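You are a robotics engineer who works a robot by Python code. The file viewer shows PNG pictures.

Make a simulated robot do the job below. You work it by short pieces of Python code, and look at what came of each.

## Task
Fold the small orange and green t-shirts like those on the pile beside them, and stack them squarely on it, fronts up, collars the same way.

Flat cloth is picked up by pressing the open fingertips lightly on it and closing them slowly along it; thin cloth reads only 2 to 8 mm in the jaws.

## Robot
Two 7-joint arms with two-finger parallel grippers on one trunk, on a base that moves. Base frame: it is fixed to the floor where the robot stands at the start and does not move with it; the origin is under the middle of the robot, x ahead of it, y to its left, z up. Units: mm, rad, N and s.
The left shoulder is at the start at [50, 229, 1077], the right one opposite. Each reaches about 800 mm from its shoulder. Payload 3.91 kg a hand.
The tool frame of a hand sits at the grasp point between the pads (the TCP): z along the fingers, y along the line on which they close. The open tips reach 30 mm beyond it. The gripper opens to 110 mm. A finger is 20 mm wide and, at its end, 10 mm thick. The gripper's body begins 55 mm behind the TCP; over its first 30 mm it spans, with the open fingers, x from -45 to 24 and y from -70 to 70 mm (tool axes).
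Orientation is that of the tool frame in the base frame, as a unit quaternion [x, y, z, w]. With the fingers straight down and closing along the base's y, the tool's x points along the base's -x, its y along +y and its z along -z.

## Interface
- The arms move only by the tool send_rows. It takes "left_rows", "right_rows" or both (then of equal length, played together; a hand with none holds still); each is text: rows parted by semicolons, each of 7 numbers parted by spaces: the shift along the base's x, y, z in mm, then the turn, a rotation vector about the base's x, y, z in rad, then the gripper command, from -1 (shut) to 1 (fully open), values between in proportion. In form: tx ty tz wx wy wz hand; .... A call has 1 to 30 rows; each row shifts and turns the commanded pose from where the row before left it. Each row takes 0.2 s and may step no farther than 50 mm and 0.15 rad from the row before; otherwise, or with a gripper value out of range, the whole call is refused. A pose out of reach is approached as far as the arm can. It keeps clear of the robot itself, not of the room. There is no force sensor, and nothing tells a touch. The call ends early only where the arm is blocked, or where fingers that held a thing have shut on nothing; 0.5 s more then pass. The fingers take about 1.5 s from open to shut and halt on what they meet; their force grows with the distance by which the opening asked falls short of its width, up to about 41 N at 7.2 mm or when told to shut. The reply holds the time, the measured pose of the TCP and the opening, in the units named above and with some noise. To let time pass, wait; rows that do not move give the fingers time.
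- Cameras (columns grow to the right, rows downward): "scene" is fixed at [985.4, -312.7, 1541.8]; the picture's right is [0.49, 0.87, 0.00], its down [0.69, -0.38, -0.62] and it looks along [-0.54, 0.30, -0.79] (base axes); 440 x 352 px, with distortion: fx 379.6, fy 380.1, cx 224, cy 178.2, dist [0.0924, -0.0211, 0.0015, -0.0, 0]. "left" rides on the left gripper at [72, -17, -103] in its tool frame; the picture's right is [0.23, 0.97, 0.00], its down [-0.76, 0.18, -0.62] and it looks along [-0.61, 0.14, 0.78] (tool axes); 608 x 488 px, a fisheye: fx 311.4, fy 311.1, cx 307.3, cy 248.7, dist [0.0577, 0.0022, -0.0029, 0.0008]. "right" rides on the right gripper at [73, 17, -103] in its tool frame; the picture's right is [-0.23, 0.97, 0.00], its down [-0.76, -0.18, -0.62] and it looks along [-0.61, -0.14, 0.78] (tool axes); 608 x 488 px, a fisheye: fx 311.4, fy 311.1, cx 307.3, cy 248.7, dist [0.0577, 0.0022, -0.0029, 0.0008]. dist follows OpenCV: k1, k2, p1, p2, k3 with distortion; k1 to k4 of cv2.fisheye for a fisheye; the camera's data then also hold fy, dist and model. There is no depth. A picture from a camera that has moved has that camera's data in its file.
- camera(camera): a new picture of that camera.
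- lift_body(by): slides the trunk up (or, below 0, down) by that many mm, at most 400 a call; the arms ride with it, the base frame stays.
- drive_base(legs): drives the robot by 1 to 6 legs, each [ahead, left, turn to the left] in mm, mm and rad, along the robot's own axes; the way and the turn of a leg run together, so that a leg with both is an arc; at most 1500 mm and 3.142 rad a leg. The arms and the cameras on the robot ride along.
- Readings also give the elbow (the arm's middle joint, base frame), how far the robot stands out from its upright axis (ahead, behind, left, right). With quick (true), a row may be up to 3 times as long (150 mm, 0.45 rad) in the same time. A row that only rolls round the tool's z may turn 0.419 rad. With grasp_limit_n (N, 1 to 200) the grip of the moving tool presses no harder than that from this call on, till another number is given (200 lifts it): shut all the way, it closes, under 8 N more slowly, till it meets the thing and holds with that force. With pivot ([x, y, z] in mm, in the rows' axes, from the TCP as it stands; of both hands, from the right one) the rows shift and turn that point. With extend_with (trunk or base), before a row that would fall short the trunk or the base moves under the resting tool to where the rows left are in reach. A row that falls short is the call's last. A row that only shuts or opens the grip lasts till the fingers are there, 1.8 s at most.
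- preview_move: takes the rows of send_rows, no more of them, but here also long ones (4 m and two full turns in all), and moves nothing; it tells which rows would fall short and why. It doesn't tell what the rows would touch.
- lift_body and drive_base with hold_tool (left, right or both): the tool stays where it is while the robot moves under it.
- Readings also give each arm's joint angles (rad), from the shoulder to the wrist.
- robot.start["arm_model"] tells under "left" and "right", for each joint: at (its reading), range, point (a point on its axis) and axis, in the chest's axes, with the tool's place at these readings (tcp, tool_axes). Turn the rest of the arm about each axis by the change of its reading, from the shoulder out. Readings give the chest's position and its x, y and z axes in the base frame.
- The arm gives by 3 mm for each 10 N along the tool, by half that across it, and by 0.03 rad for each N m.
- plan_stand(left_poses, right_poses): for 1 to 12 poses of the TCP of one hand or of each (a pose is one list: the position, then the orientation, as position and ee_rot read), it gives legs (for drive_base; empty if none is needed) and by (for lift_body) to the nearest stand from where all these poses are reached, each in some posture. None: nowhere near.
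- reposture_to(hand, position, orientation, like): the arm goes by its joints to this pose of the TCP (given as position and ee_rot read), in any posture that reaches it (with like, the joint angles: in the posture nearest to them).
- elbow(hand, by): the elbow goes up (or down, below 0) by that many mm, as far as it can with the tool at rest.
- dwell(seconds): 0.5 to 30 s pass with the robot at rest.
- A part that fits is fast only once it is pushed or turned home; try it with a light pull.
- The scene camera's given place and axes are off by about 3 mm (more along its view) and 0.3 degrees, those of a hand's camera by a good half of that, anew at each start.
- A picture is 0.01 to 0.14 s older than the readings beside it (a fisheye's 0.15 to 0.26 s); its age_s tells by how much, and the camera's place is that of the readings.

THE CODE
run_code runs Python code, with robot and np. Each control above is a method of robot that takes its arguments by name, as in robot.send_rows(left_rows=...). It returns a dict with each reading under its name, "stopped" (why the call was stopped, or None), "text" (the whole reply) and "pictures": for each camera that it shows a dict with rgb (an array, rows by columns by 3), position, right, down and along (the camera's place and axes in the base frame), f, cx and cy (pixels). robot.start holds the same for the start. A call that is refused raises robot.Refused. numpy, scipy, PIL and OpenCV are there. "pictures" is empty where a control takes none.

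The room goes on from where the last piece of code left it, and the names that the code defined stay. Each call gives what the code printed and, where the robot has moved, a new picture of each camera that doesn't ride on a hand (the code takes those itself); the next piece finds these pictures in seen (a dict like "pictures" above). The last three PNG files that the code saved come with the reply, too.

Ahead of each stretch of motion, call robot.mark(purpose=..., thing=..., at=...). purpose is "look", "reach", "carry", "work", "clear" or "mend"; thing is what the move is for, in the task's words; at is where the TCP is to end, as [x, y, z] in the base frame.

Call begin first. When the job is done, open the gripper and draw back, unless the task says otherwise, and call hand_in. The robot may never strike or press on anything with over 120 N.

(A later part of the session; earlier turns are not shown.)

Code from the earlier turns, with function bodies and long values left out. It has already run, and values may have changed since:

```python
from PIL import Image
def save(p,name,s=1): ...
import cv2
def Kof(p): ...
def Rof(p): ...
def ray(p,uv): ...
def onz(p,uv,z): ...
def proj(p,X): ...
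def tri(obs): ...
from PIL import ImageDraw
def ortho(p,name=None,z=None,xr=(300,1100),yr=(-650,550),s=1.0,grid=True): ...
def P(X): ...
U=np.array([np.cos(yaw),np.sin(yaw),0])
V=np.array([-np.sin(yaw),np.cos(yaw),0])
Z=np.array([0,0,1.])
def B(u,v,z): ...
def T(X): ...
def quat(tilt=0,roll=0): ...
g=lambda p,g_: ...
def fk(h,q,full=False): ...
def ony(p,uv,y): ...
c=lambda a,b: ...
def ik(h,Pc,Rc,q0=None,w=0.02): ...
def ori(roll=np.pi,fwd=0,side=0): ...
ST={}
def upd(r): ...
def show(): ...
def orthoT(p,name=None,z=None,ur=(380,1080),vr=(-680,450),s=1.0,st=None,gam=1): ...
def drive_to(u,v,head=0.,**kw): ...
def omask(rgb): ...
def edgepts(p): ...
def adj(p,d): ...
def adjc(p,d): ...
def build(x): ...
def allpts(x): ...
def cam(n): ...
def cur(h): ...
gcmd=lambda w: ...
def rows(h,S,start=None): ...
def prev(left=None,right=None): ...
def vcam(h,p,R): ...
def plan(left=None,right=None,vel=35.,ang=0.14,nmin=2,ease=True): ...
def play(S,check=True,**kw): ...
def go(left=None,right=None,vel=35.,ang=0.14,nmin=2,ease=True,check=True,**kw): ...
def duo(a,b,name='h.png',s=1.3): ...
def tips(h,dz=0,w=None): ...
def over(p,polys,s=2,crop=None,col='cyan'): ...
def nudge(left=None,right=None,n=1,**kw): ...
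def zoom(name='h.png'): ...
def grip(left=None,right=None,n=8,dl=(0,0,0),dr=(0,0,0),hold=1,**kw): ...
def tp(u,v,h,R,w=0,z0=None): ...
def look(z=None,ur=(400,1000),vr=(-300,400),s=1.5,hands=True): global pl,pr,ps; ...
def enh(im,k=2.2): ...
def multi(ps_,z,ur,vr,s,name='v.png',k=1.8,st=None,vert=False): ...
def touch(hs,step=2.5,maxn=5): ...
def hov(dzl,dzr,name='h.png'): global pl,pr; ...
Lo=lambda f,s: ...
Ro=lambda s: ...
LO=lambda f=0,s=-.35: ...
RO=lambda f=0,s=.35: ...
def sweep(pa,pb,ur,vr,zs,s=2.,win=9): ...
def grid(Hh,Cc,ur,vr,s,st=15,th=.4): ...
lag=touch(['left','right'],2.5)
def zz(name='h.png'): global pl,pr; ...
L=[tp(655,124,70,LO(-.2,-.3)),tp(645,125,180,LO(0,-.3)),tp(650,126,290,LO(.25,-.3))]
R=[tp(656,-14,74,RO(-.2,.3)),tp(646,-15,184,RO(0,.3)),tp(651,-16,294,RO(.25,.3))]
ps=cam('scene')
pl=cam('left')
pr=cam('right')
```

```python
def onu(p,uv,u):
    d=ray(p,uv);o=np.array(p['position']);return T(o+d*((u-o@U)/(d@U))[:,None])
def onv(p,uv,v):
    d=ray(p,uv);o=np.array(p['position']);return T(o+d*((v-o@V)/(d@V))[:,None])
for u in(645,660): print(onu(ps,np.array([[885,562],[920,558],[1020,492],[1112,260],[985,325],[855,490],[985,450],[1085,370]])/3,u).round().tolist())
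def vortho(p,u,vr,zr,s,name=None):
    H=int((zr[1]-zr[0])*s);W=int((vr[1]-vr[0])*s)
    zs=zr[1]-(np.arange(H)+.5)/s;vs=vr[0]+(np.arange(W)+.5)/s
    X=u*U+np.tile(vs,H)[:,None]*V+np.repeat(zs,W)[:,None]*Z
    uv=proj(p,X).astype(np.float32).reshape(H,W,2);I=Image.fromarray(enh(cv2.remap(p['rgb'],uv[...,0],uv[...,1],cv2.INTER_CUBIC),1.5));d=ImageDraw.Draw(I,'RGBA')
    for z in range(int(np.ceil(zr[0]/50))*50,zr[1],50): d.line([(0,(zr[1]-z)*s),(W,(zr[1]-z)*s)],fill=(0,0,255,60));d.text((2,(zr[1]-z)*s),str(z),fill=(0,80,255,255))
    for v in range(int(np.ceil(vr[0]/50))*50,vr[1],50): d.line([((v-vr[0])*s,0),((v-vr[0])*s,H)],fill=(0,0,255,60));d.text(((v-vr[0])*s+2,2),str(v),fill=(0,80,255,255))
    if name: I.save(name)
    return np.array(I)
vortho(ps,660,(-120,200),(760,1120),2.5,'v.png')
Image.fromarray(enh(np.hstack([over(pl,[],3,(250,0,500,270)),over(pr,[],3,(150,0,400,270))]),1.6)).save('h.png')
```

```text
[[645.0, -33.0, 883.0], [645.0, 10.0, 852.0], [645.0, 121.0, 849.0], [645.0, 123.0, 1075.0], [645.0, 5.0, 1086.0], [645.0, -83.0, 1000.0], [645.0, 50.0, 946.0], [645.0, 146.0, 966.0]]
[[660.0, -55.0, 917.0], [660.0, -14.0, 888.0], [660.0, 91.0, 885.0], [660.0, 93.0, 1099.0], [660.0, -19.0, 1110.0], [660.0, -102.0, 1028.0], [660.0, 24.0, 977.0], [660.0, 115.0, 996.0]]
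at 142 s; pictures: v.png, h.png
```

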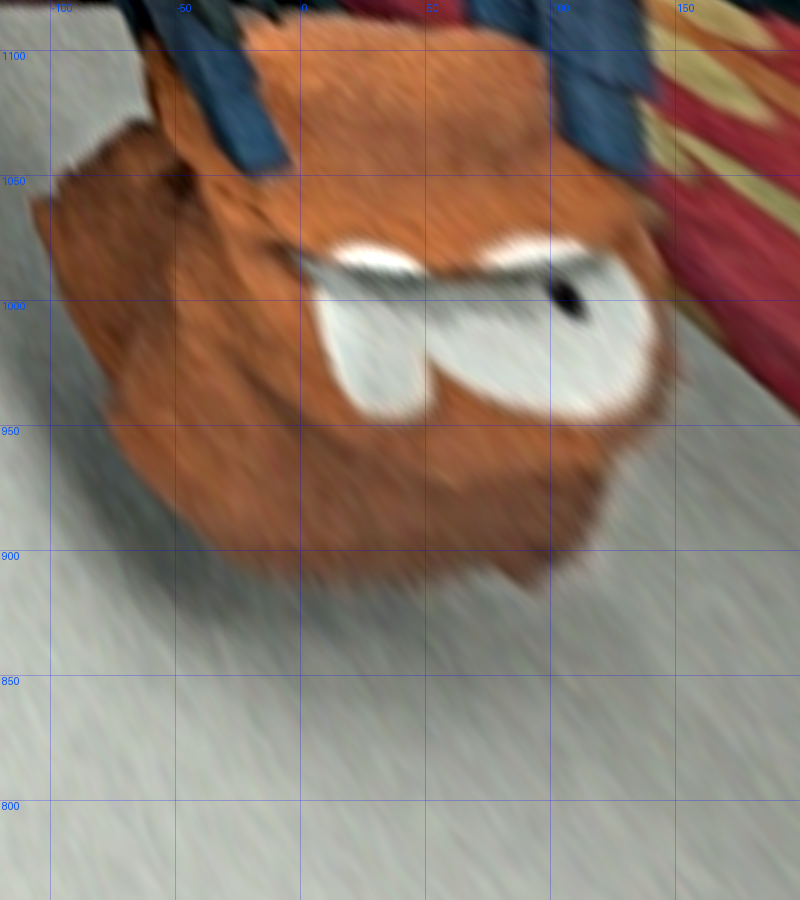

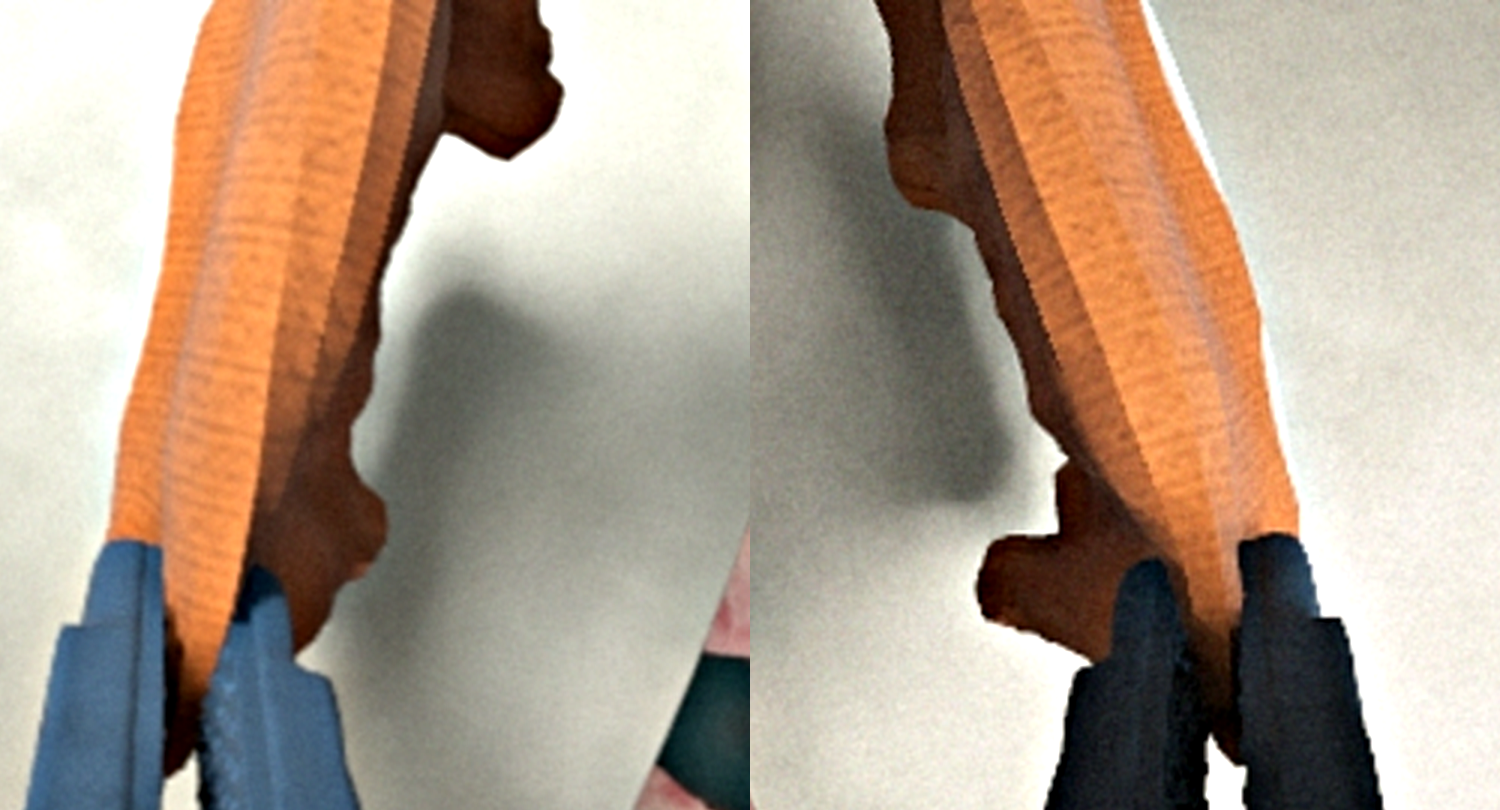

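```python
def two(pts,vl,vr,dl=0,dr=3,side=.3,w=0):
    return [tp(u,vl,h+dl,LO(f,-side),w) for u,h,f in pts],[tp(u,vr,h+dr,RO(f,side),w) for u,h,f in pts]
L,R=two([(800,270,.45),(850,248,.5),(832,226,.5),(790,206,.5),(745,168,.55)],126,-16)
robot.mark(purpose='work',thing='orange t-shirt, turn it front up',at=list(B(590,-20,805)))
r=go(L,R,vel=[26,14,12,16,18]);show()
ps=cam('scene');pl=cam('left');pr=cam('right');duo(pl,pr);save(ps,'s.png',3)
```

```text
left uvz [730.  134.4 952.9] w 7.9 z [ 0.52 -0.28 -0.81] x [-0.08 -0.96  0.28] q [ 2.03  0.64 -1.99  2.06 -1.87  0.92 -0.  ] elb [ 537.  462. 1184.]
right uvz [729.5 -24.6 956.4] w 7.8 z [ 0.51  0.29 -0.81] x [-0.09  0.95  0.28] q [ 1.68  0.75 -1.59  2.07 -1.95  1.16 -0.16] elb [ 537. -364. 1104.]
base [251.3  64.4   0. ] -0.003 chest [ 249.   62. 1077.] t 146.0 stopped None
at 147 s; pictures: scene, h.png, s.png
```

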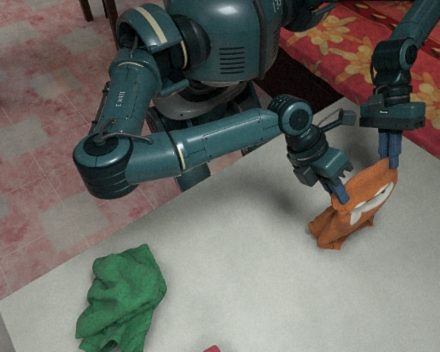

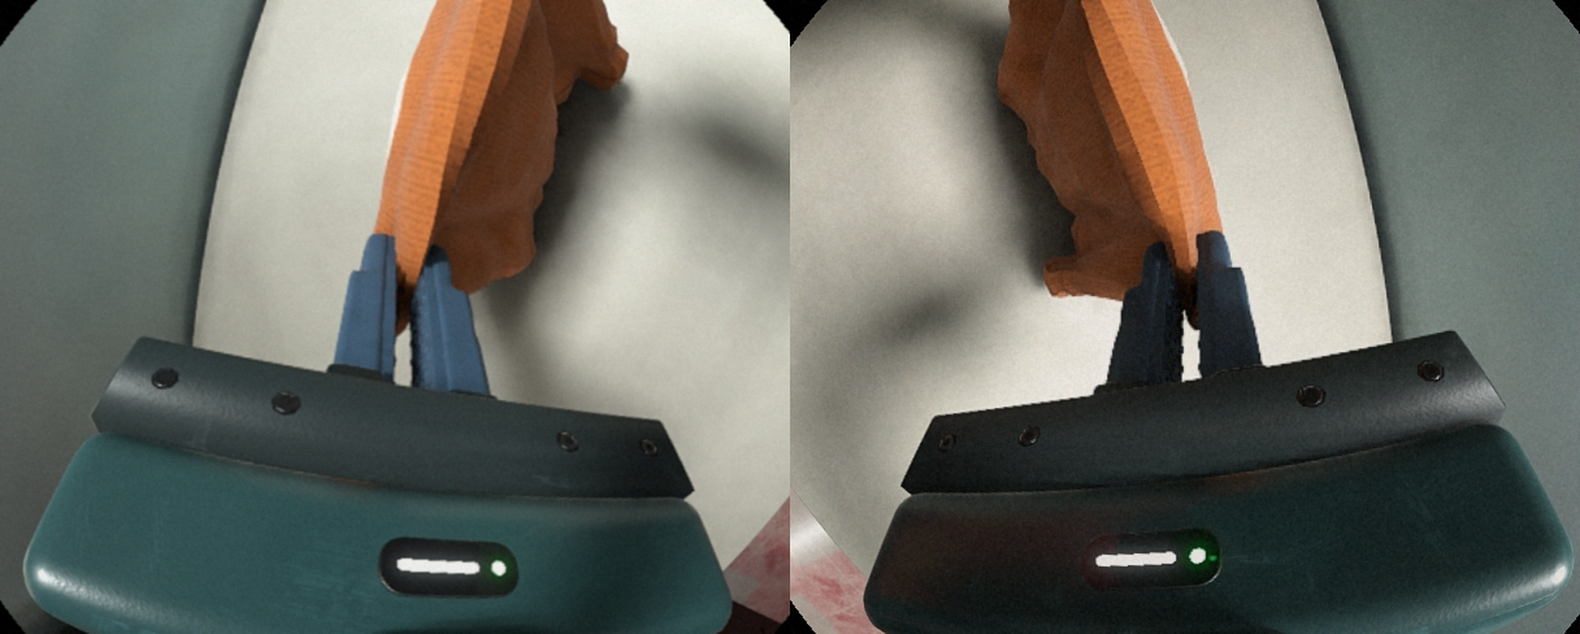

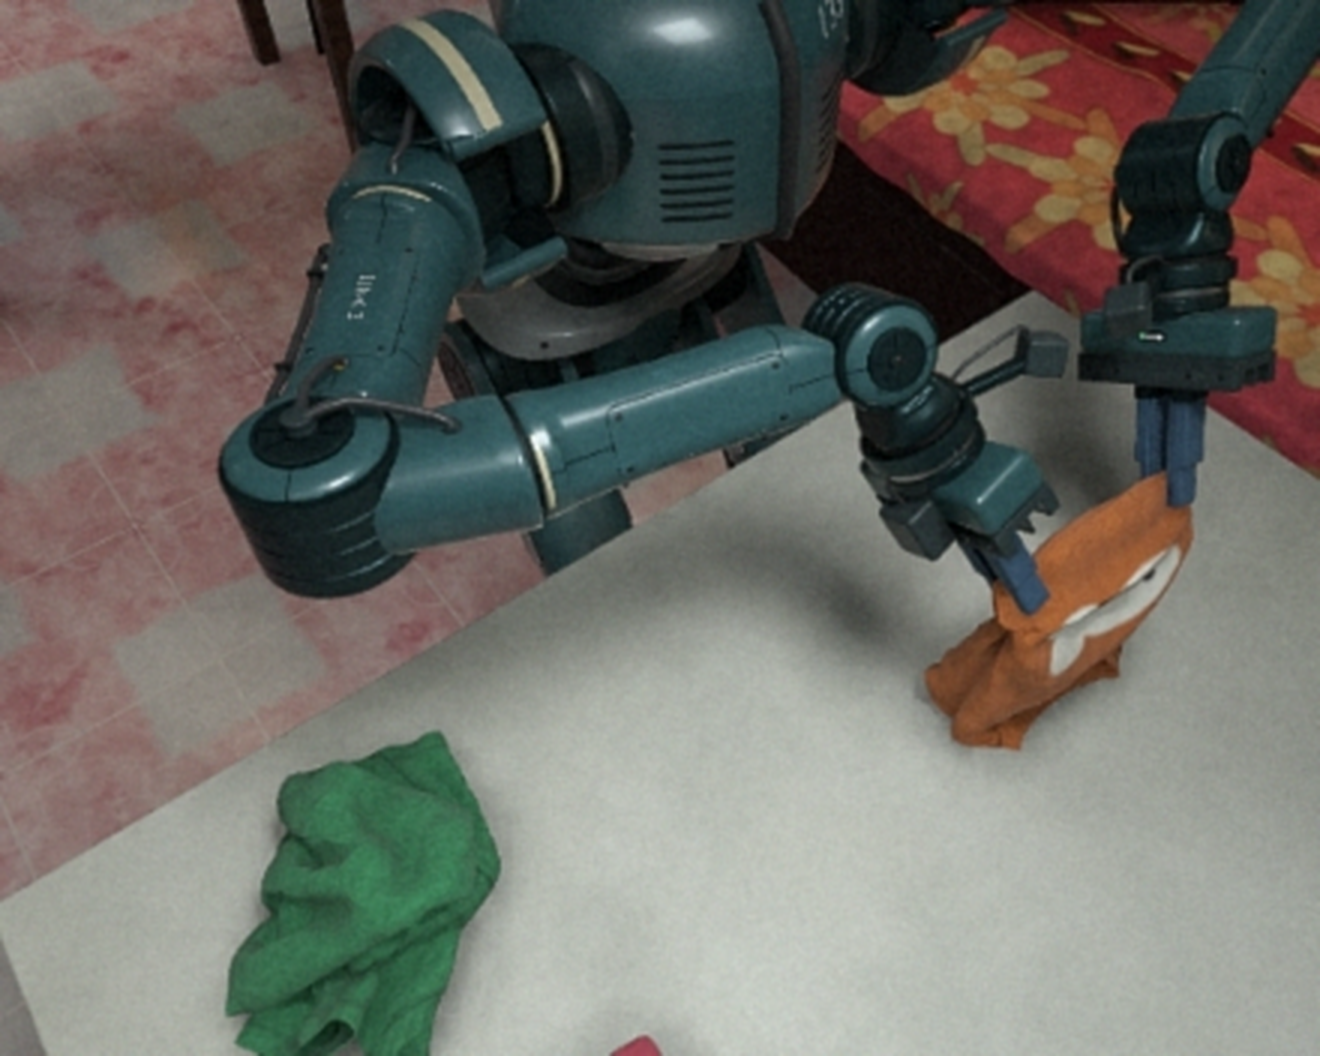

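```python
L,R=two([(705,132,.55)],126,-16)
r=go(L,R,vel=16)
r=drive_to(155,64);show()
ps=cam('scene');pl=cam('left');pr=cam('right');duo(pl,pr);save({'rgb':ps['rgb'][90:290,220:440]},'s.png',5)
```

```text
left uvz [592.1 135.1 917.8] w 7.9 z [ 0.52 -0.28 -0.81] x [-0.08 -0.96  0.28] q [ 1.98  0.66 -2.03  2.21 -2.06  0.94  0.19] elb [ 441.  467. 1171.]
right uvz [593.3 -23.8 920.9] w 7.8 z [ 0.51  0.28 -0.81] x [-0.08  0.96  0.28] q [ 1.62  0.78 -1.63  2.22 -2.1   1.18 -0.01] elb [ 436. -372. 1086.]
base [151.9  59.3   0. ] 0.005 chest [ 153.   61. 1077.] t 153.1 stopped None
at 154 s; pictures: scene, h.png, s.png
```

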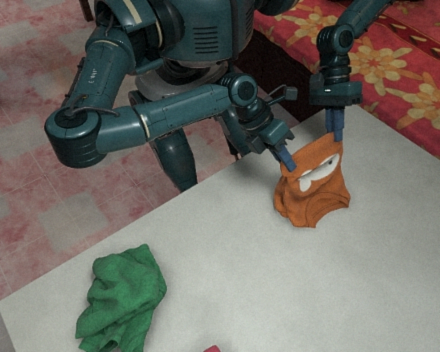

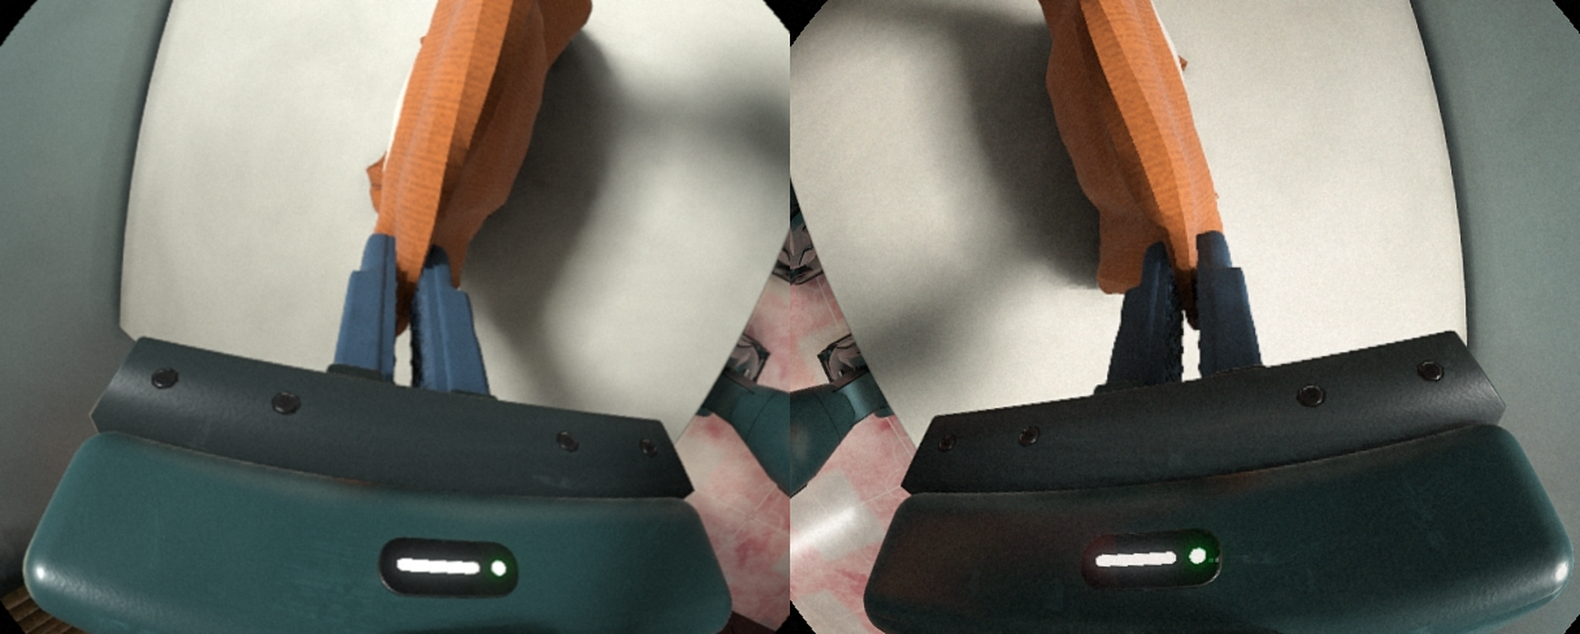

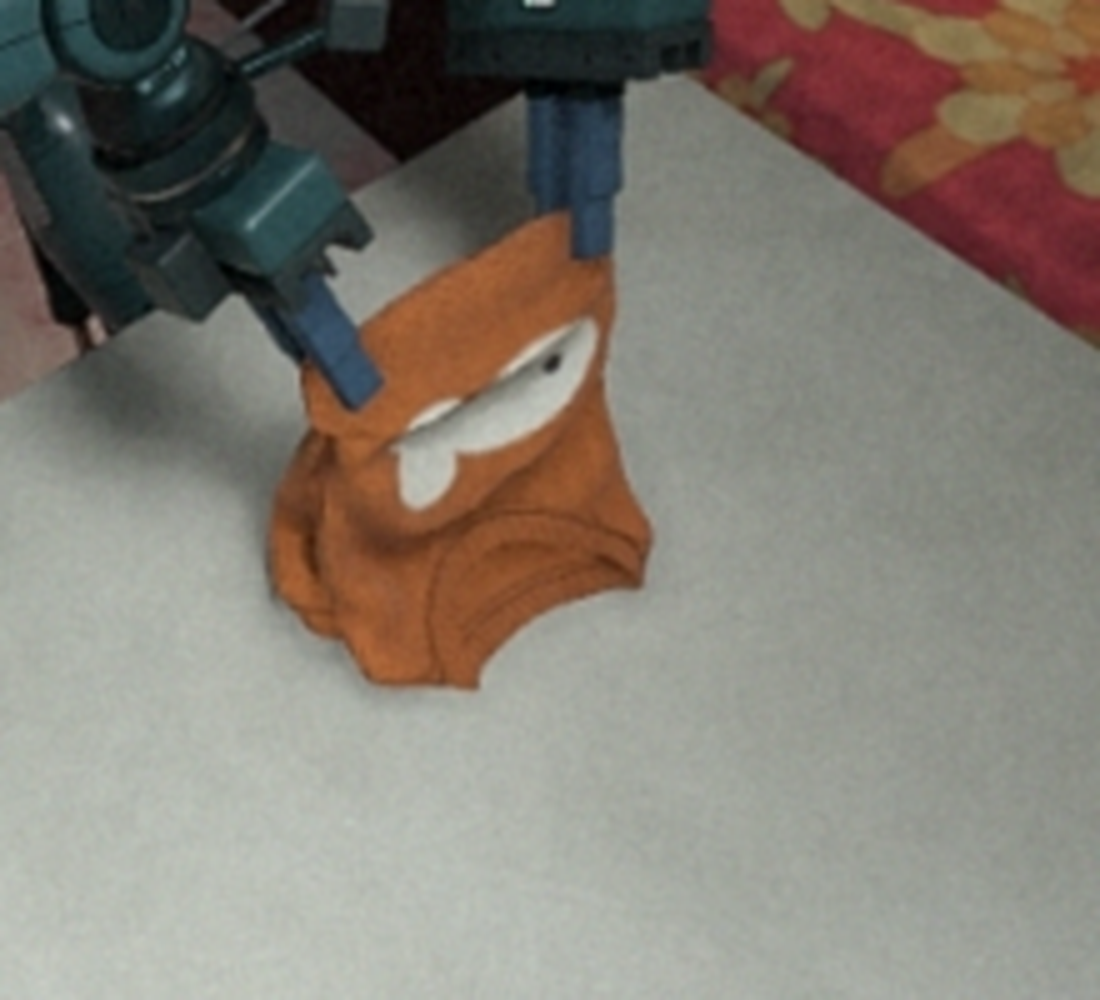

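```python
L,R=two([(550,78,.58),(505,34,.62),(497,22,.62)],126,-16)
r=go(L,R,vel=16);show();look(z=778,ur=(400,850),vr=(-150,250),s=2)
```

```text
left uvz [480.3 134.2 806.4] w 7.9 z [ 0.57 -0.28 -0.77] x [-0.09 -0.96  0.28] q [ 1.58  0.58 -2.18  2.49 -2.8   1.27  0.67] elb [ 470.  448. 1068.]
right uvz [480.5 -23.9 808.2] w 7.8 z [ 0.57  0.28 -0.77] x [-0.09  0.96  0.28] q [ 1.26  0.77 -1.88  2.51 -2.81  1.34  0.35] elb [ 426. -370. 1000.]
base [151.4  59.2   0. ] 0.005 chest [ 152.   61. 1077.] t 160.7 stopped None
at 161 s; pictures: scene, os.png, h.png
```

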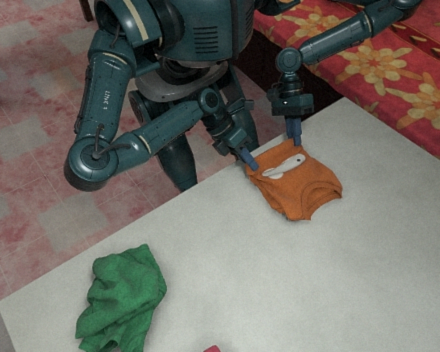

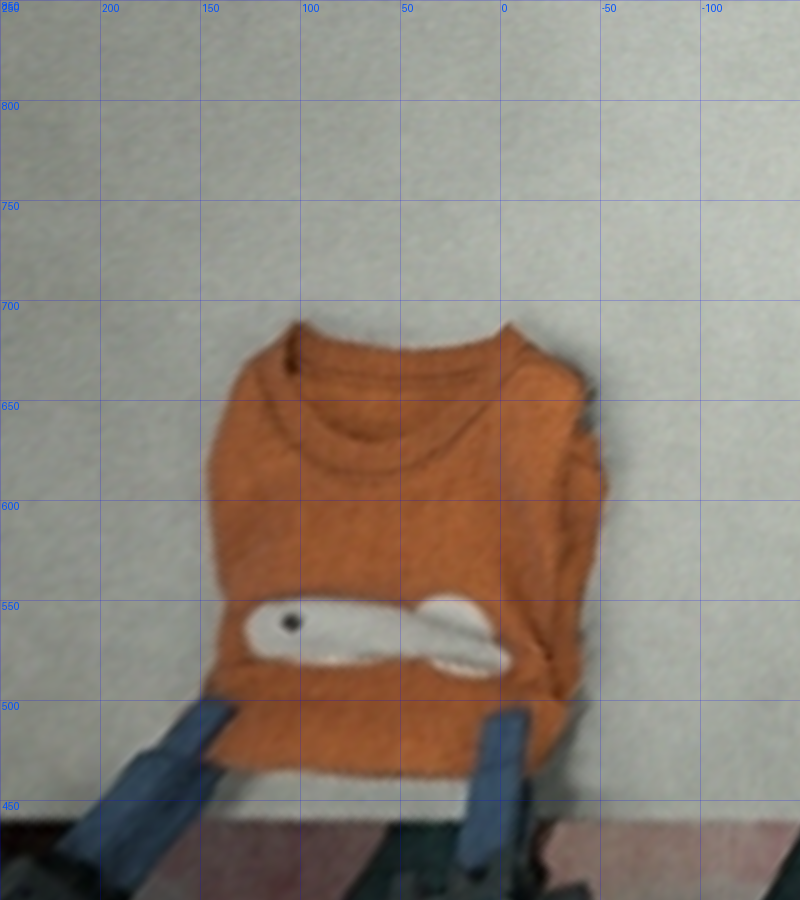

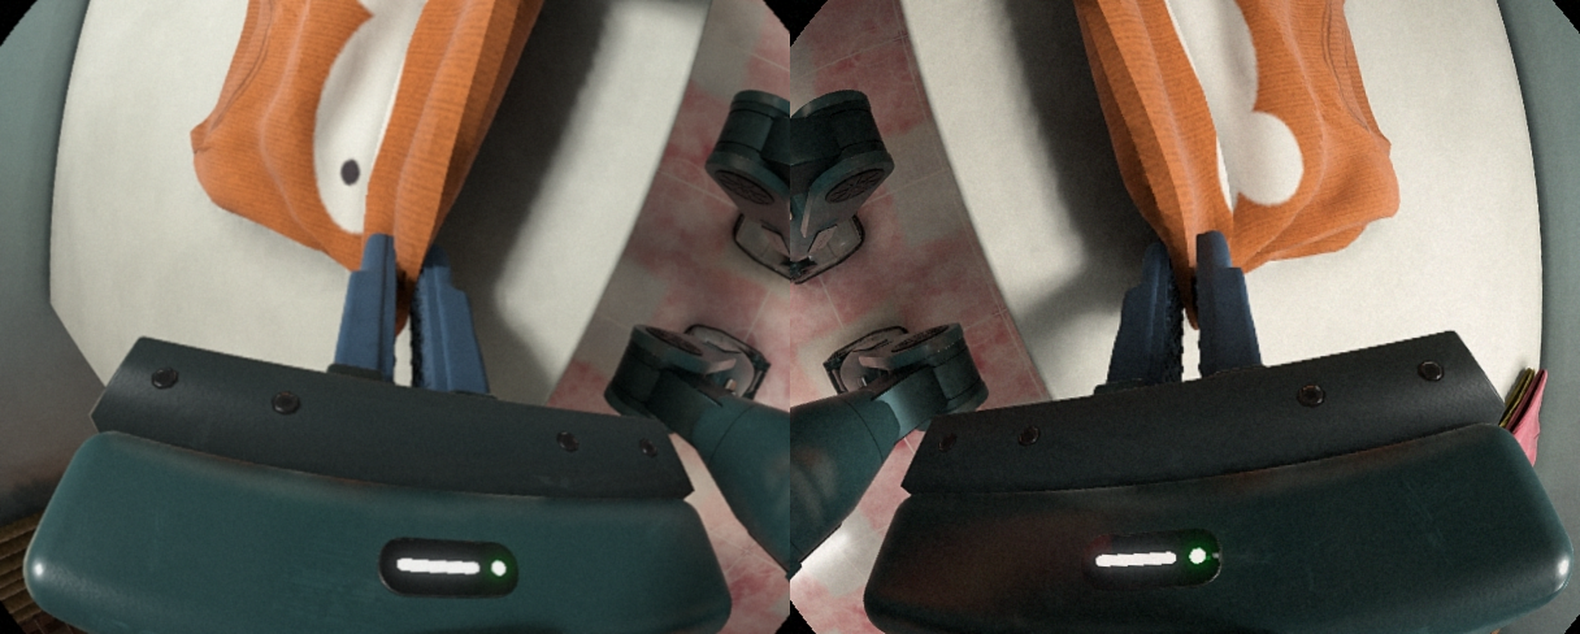

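```python
L,R=two([(496,24,.6),(470,45,.5)],126,-16,w=0)
L=[(L[0][0],L[0][1],26),(L[1][0],L[1][1],36)];R=[(R[0][0],R[0][1],26),(R[1][0],R[1][1],36)]
robot.mark(purpose='clear',thing='orange t-shirt',at=list(B(*R[-1][0])))
r=go(L,R,vel=[.8,12]);show();look(z=778,ur=(400,850),vr=(-150,250),s=2)
```

```text
NOT MOVED 0 left hand would fall short: row 8, 9 (row 8: joint 4 at its end (1 is at the shoulder); short by 15.0 mm and 0.035 rad; the last pose is in reach with the trunk moved by 50.0 mm; with extend_with the robot looks for a place from which the rows are in reach)
right hand would fall short: row 7, 8, 9 (row 7: joint 4 at its end (1 is at the shoulder); short by 11.0 mm and 0.035 rad; the last pose is in reach with the trunk moved by 50.0 mm; with extend_with the robot looks for a place from which the rows are in reach)
left uvz [480.3 134.2 806.4] w 7.9 z [ 0.57 -0.28 -0.77] x [-0.09 -0.96  0.28] q [ 1.58  0.58 -2.18  2.49 -2.8   1.27  0.67] elb [ 470.  448. 1068.]
right uvz [480.5 -23.9 808.2] w 7.8 z [ 0.57  0.28 -0.77] x [-0.09  0.96  0.28] q [ 1.26  0.77 -1.88  2.51 -2.81  1.34  0.35] elb [ 426. -370. 1000.]
base [151.4  59.2   0. ] 0.005 chest [ 152.   61. 1077.] t 160.7 stopped None
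at 161 s; pictures: scene, os.png, h.png
```

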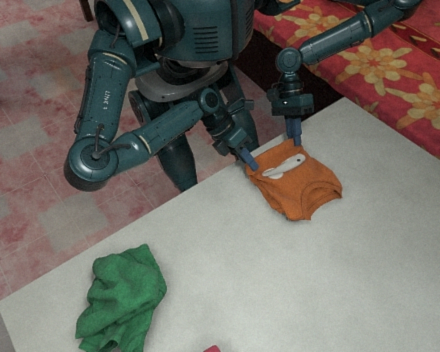

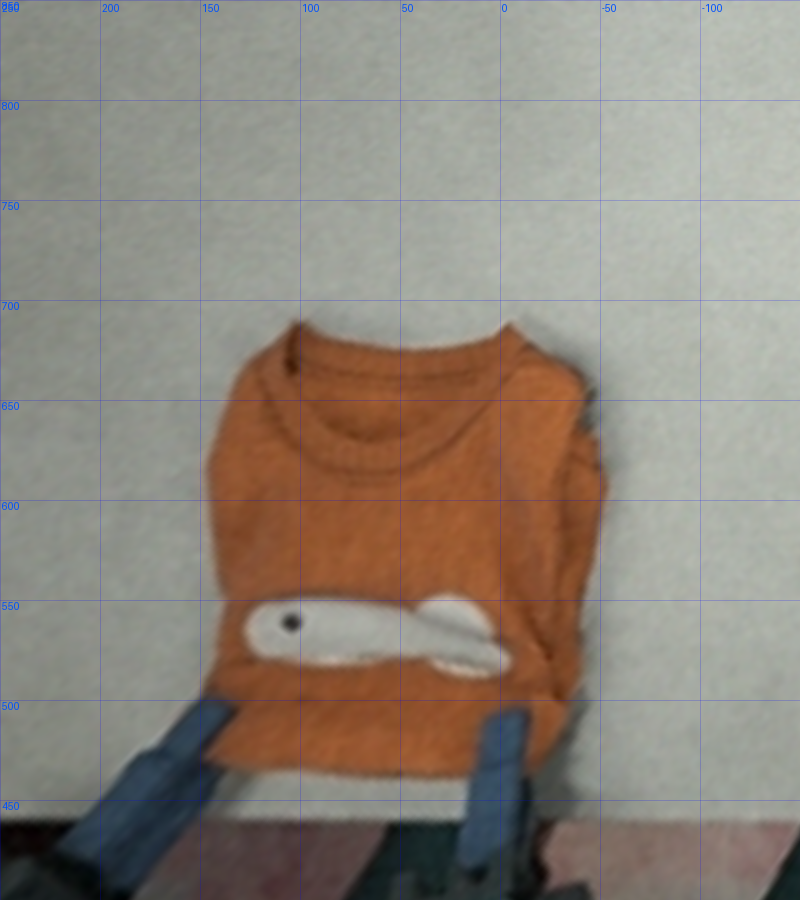

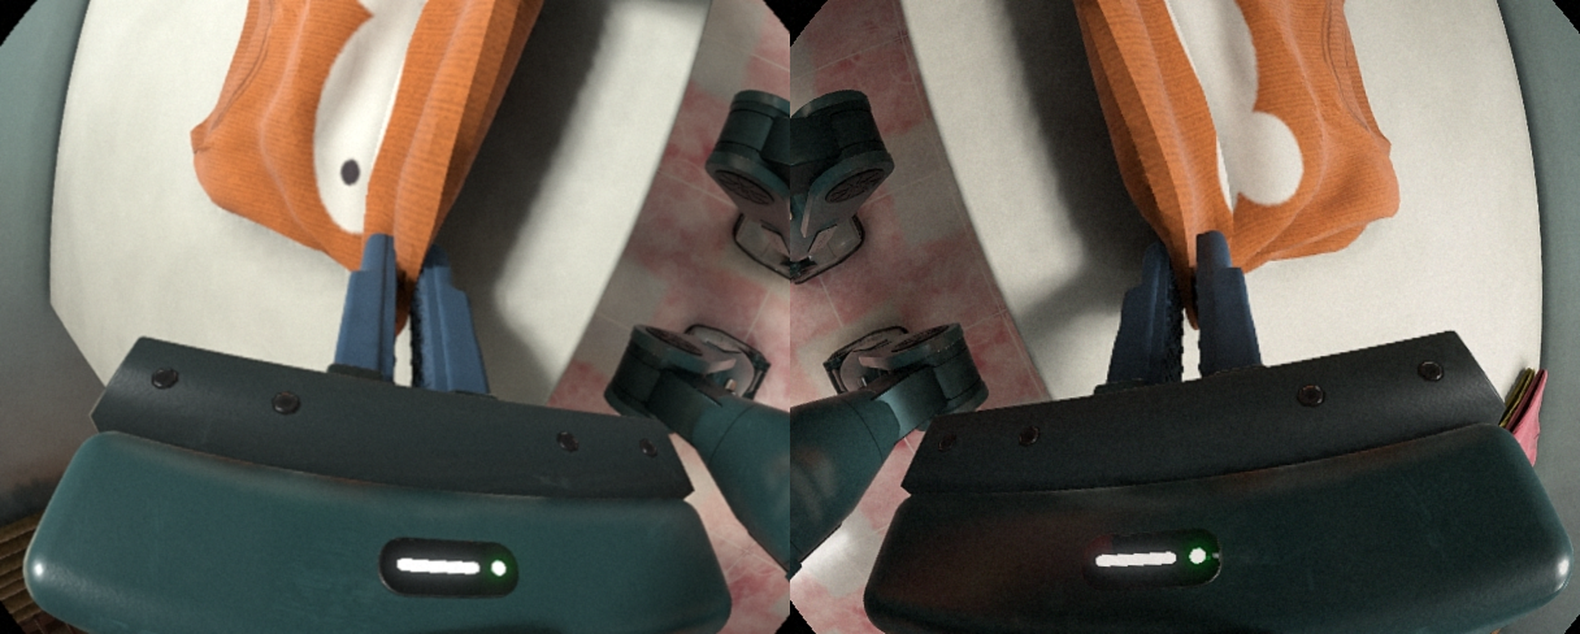

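```python
L,R=two([(496,25,.58),(470,58,.2)],126,-16,w=0)
L=[(L[0][0],L[0][1],26),(L[1][0],L[1][1],36)];R=[(R[0][0],R[0][1],26),(R[1][0],R[1][1],36)]
r=go(L,R,vel=[1.5,12]);show();look(z=778,ur=(400,850),vr=(-150,250),s=2)
```

```text
left uvz [464.1 135.  847.2] w 35.1 z [ 0.2  -0.3  -0.93] x [-0.03 -0.95  0.3 ] q [ 1.87  0.66 -2.1   2.43 -1.98  0.92  0.3 ] elb [ 450.  467. 1143.]
right uvz [463.6 -25.1 850.3] w 35.0 z [ 0.2   0.29 -0.94] x [-0.03  0.96  0.29] q [ 1.49  0.82 -1.7   2.45 -2.    1.22  0.13] elb [ 429. -379. 1056.]
base [151.4  59.2   0. ] 0.005 chest [ 152.   61. 1077.] t 163.3 stopped None
at 163 s; pictures: scene, os.png, h.png
```

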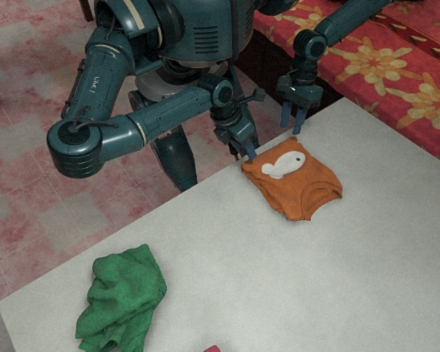

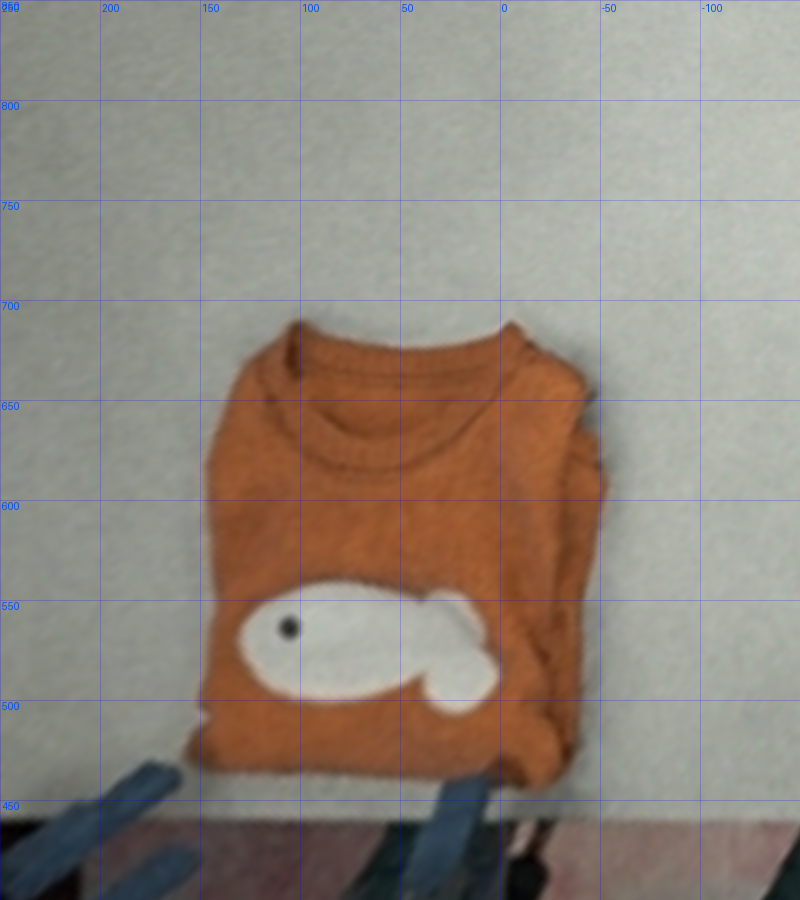

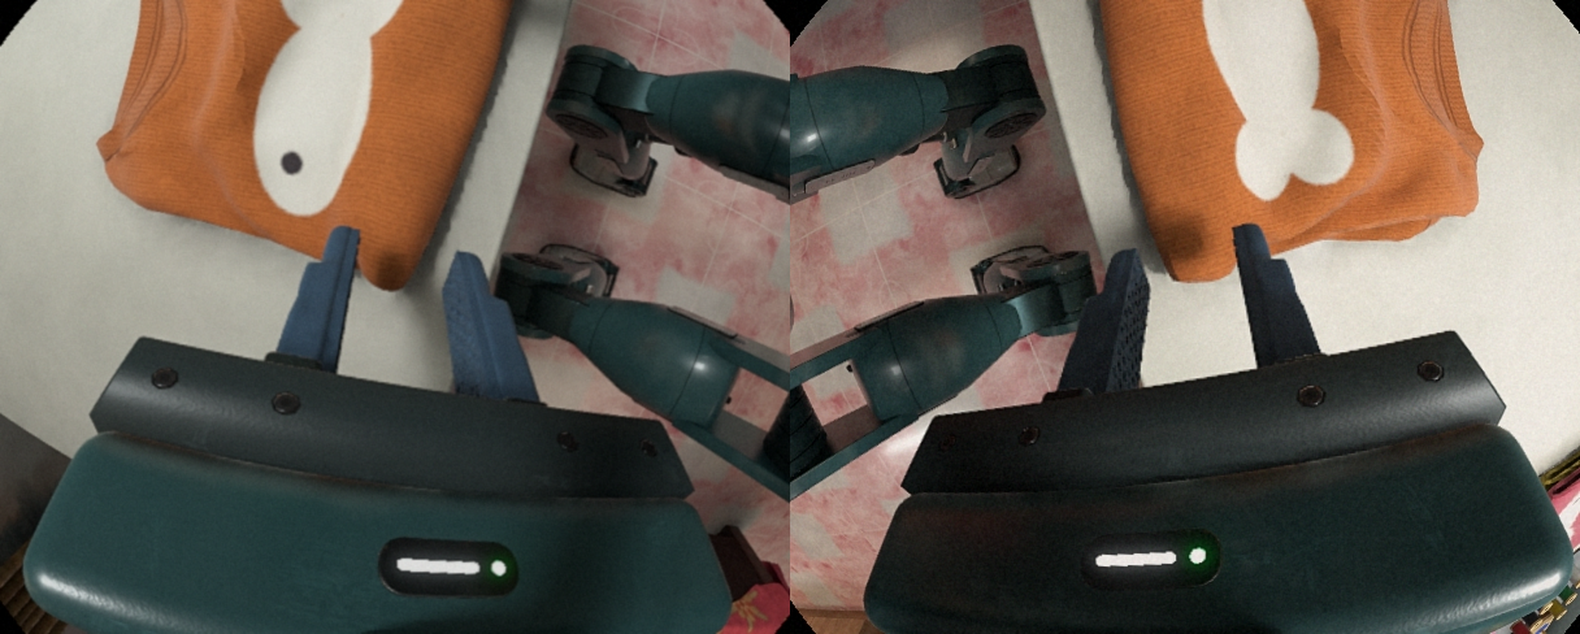

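```python
f=lambda x,y,r=0: np.array([(x-790.4*r)/1.3-.1,y/1.3-.1])
eye_s=proj(ps,[B(536.5,105.5,778)])[0]
print('eye',T(tri([(pl,f(291,162)),(ps,eye_s)])[0]).round(1))
print('tail notch',T(tri([(pr,f(1290,174,1)),(ps,proj(ps,[B(524,8,778)])[0])])[0]).round(1))
print('neckL',T(tri([(pl,f(96,146)),(ps,proj(ps,[B(689.5,100,778)])[0])])[0]).round(1))
print('neckR',T(tri([(pr,f(1484,151,1)),(ps,proj(ps,[B(689,-6,778)])[0])])[0]).round(1))
multi([pl,pr,ps],785,(430,740),(-80,180),2.2,k=1.6)
save({'rgb':enh(ps['rgb'][120:235,230:355],1.8)},'s.png',8)
```

```text
eye [537.  102.2 780.4]
tail notch [528.    2.5 786.1]
neckL [685.  110.2 764. ]
neckR [682.4  -2.5 762.3]
at 163 s; pictures: v.png, s.png
```

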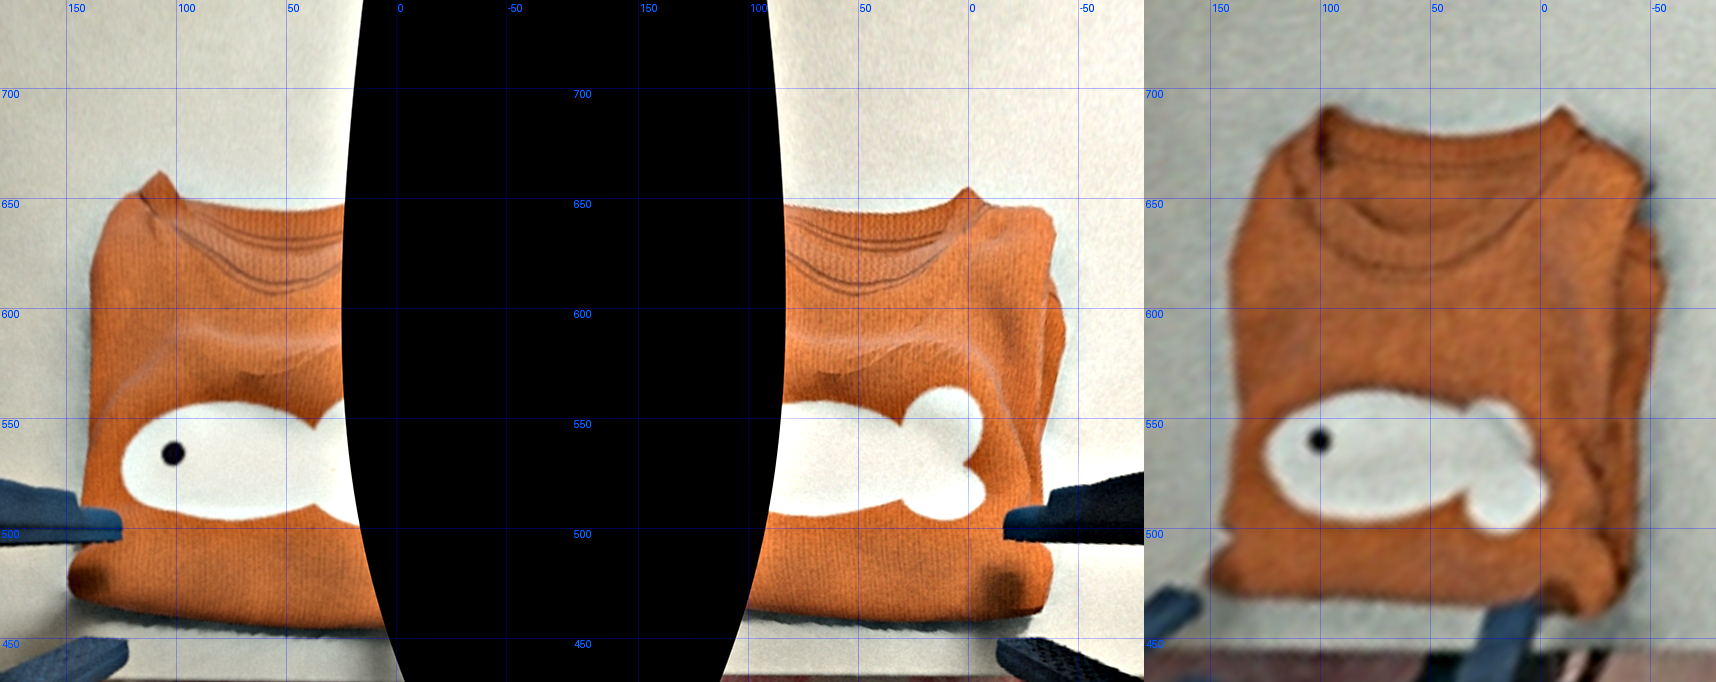

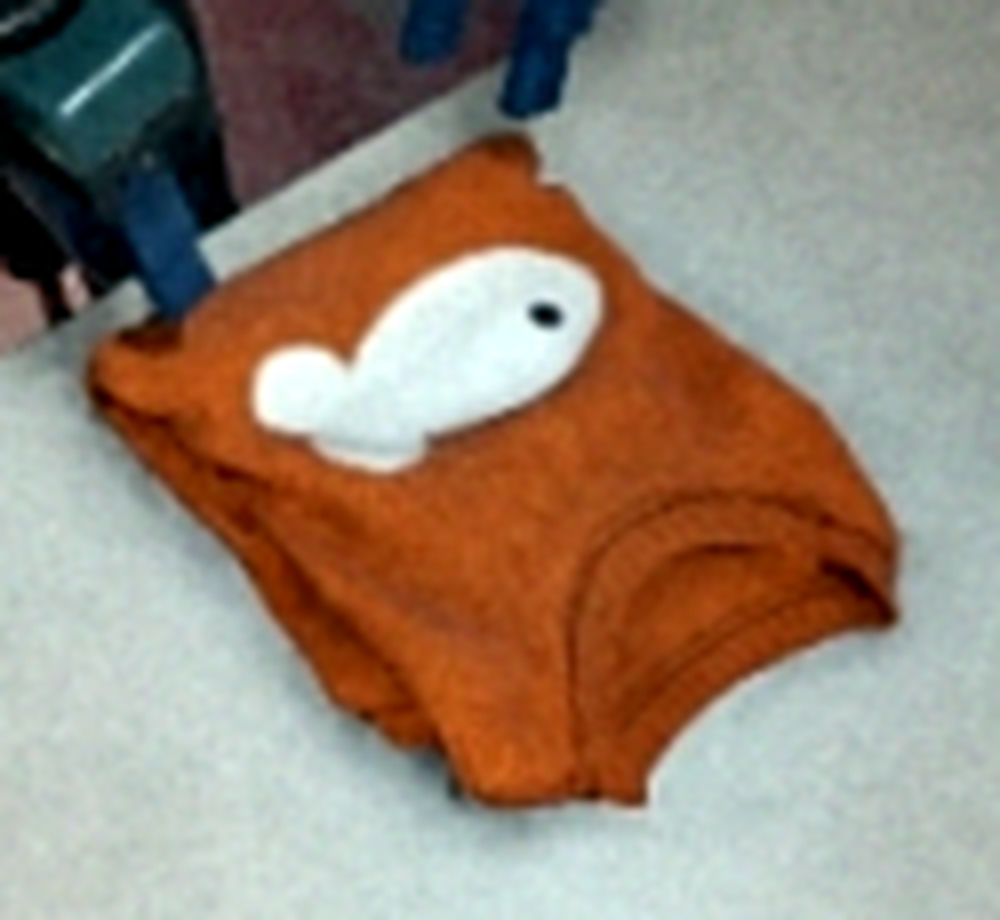

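```python
ur,vr=(440,720),(0,110)
Hh,Cc=sweep(pl,pr,ur,vr,np.arange(745,825,1.5),win=7);grid(Hh,Cc,ur,vr,2.,st=10,th=.3)
Image.fromarray(enh(np.hstack([over(pl,[],3,(50,0,400,240)),over(pr,[],3,(230,0,580,240))]),1.6)).resize((1680,576)).save('h.png')
```

```text
u\v  100   90   80   70   60   50   40   30   20   10
 710    .    5    .    .    .   57    .    .    .    .
 700    .   17    .    .   56   63    .   44    .    .
 690    .    .    .    .    .    .  -14  -16  -16    .
 680    .    .    .    .    .   -2  -16  -16  -16    .
 670    .    .    .    8    8    6   -8   -8  -16    .
 660    .    .   38   17   17   15    0  -11  -10    .
 650    .    .    .   21    8   23   -7   -4    .    .
 640    .    .    0   27   33   29    2    5    .  -16
 630    .    .    .   -8   41   35    9    8    .    .
 620    .    .    .   18   20   45   11   -1    .    .
 610    .    .    .   18   18   12   12   -7    .    .
 600    .    .   -8   12   12   12   12  -16    .    .
 590    .    0  -16   14   18   23   23    .    .    .
 580    .  -16  -10  -16   -8   24   24    .    .    .
 570    .    .    2   -2   -1    2    2    .    .    .
 560    .    .    3    9    3    2    3   14    .    .
 550    .   -2    .   23   15    9    5    8    .    .
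 540    .    0    .    .    .    .    .    .   14    .
 530    .    .    .    .    .    .    .    .    .    .
 520  -16  -16   -2    5    .   23   23    5   -2    .
 510    .  -16    .   35   35   32   26    5   -1  -16
 500    .  -16   -7   -7   39   35   29   -2    0  -16
 490  -16   32   -8    .   54    .    .    .   -2    .
 480    .    .    .   23    3  -10    .    .   -5  -11
 470    .  -16    .    .    .   -7    .    .    .    .
 460    .    .  -16  -10    .    .    .    .    .    .
 450    .    .    .    .    .    .    .    .    .    .
at 163 s; pictures: h.png
```

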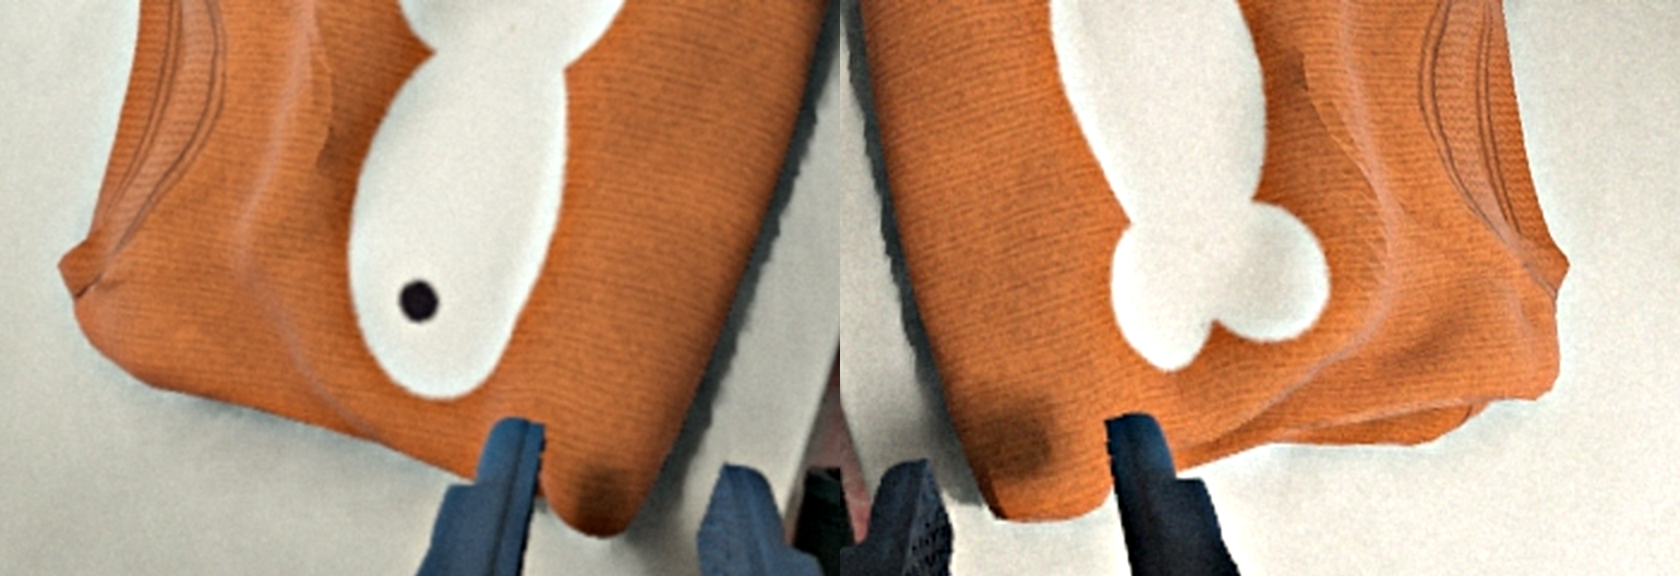

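```python
L=[tp(474,122,30,LO(.25,-.3),50),tp(475,122,13,LO(.25,-.3),50)]
R=[tp(474,-12,33,RO(.25,.3),50),tp(475,-12,16,RO(.25,.3),50)]
robot.mark(purpose='reach',thing='orange t-shirt, crease',at=list(B(*R[-1][0])))
r=go(L,R,vel=[10,8]);show()
lag=touch(['left','right'],2.5);zz()
```

```text
left uvz [467.8 130.9 801.1] w 50.0 z [ 0.24 -0.29 -0.93] x [-0.04 -0.96  0.29] q [ 1.74  0.6  -2.16  2.39 -2.24  0.93  0.44] elb [ 465.  453. 1109.]
right uvz [468.3 -21.  804.1] w 50.0 z [ 0.24  0.3  -0.92] x [-0.03  0.95  0.3 ] q [ 1.36  0.79 -1.78  2.4  -2.23  1.17  0.16] elb [ 428. -374. 1025.]
base [151.4  59.2   0. ] 0.005 chest [ 152.   61. 1076.] t 165.1 stopped None
{'left': (799.1, 0.5), 'right': (802.2, 0.6)}
{'left': (797.2, 1.1), 'right': (799.8, 0.7)}
{'left': (797.1, 3.5), 'right': (797.0, 0.4)}
{'left': (797.1, 3.5), 'right': (795.9, 1.8)}
at 168 s; pictures: scene, h.png
```

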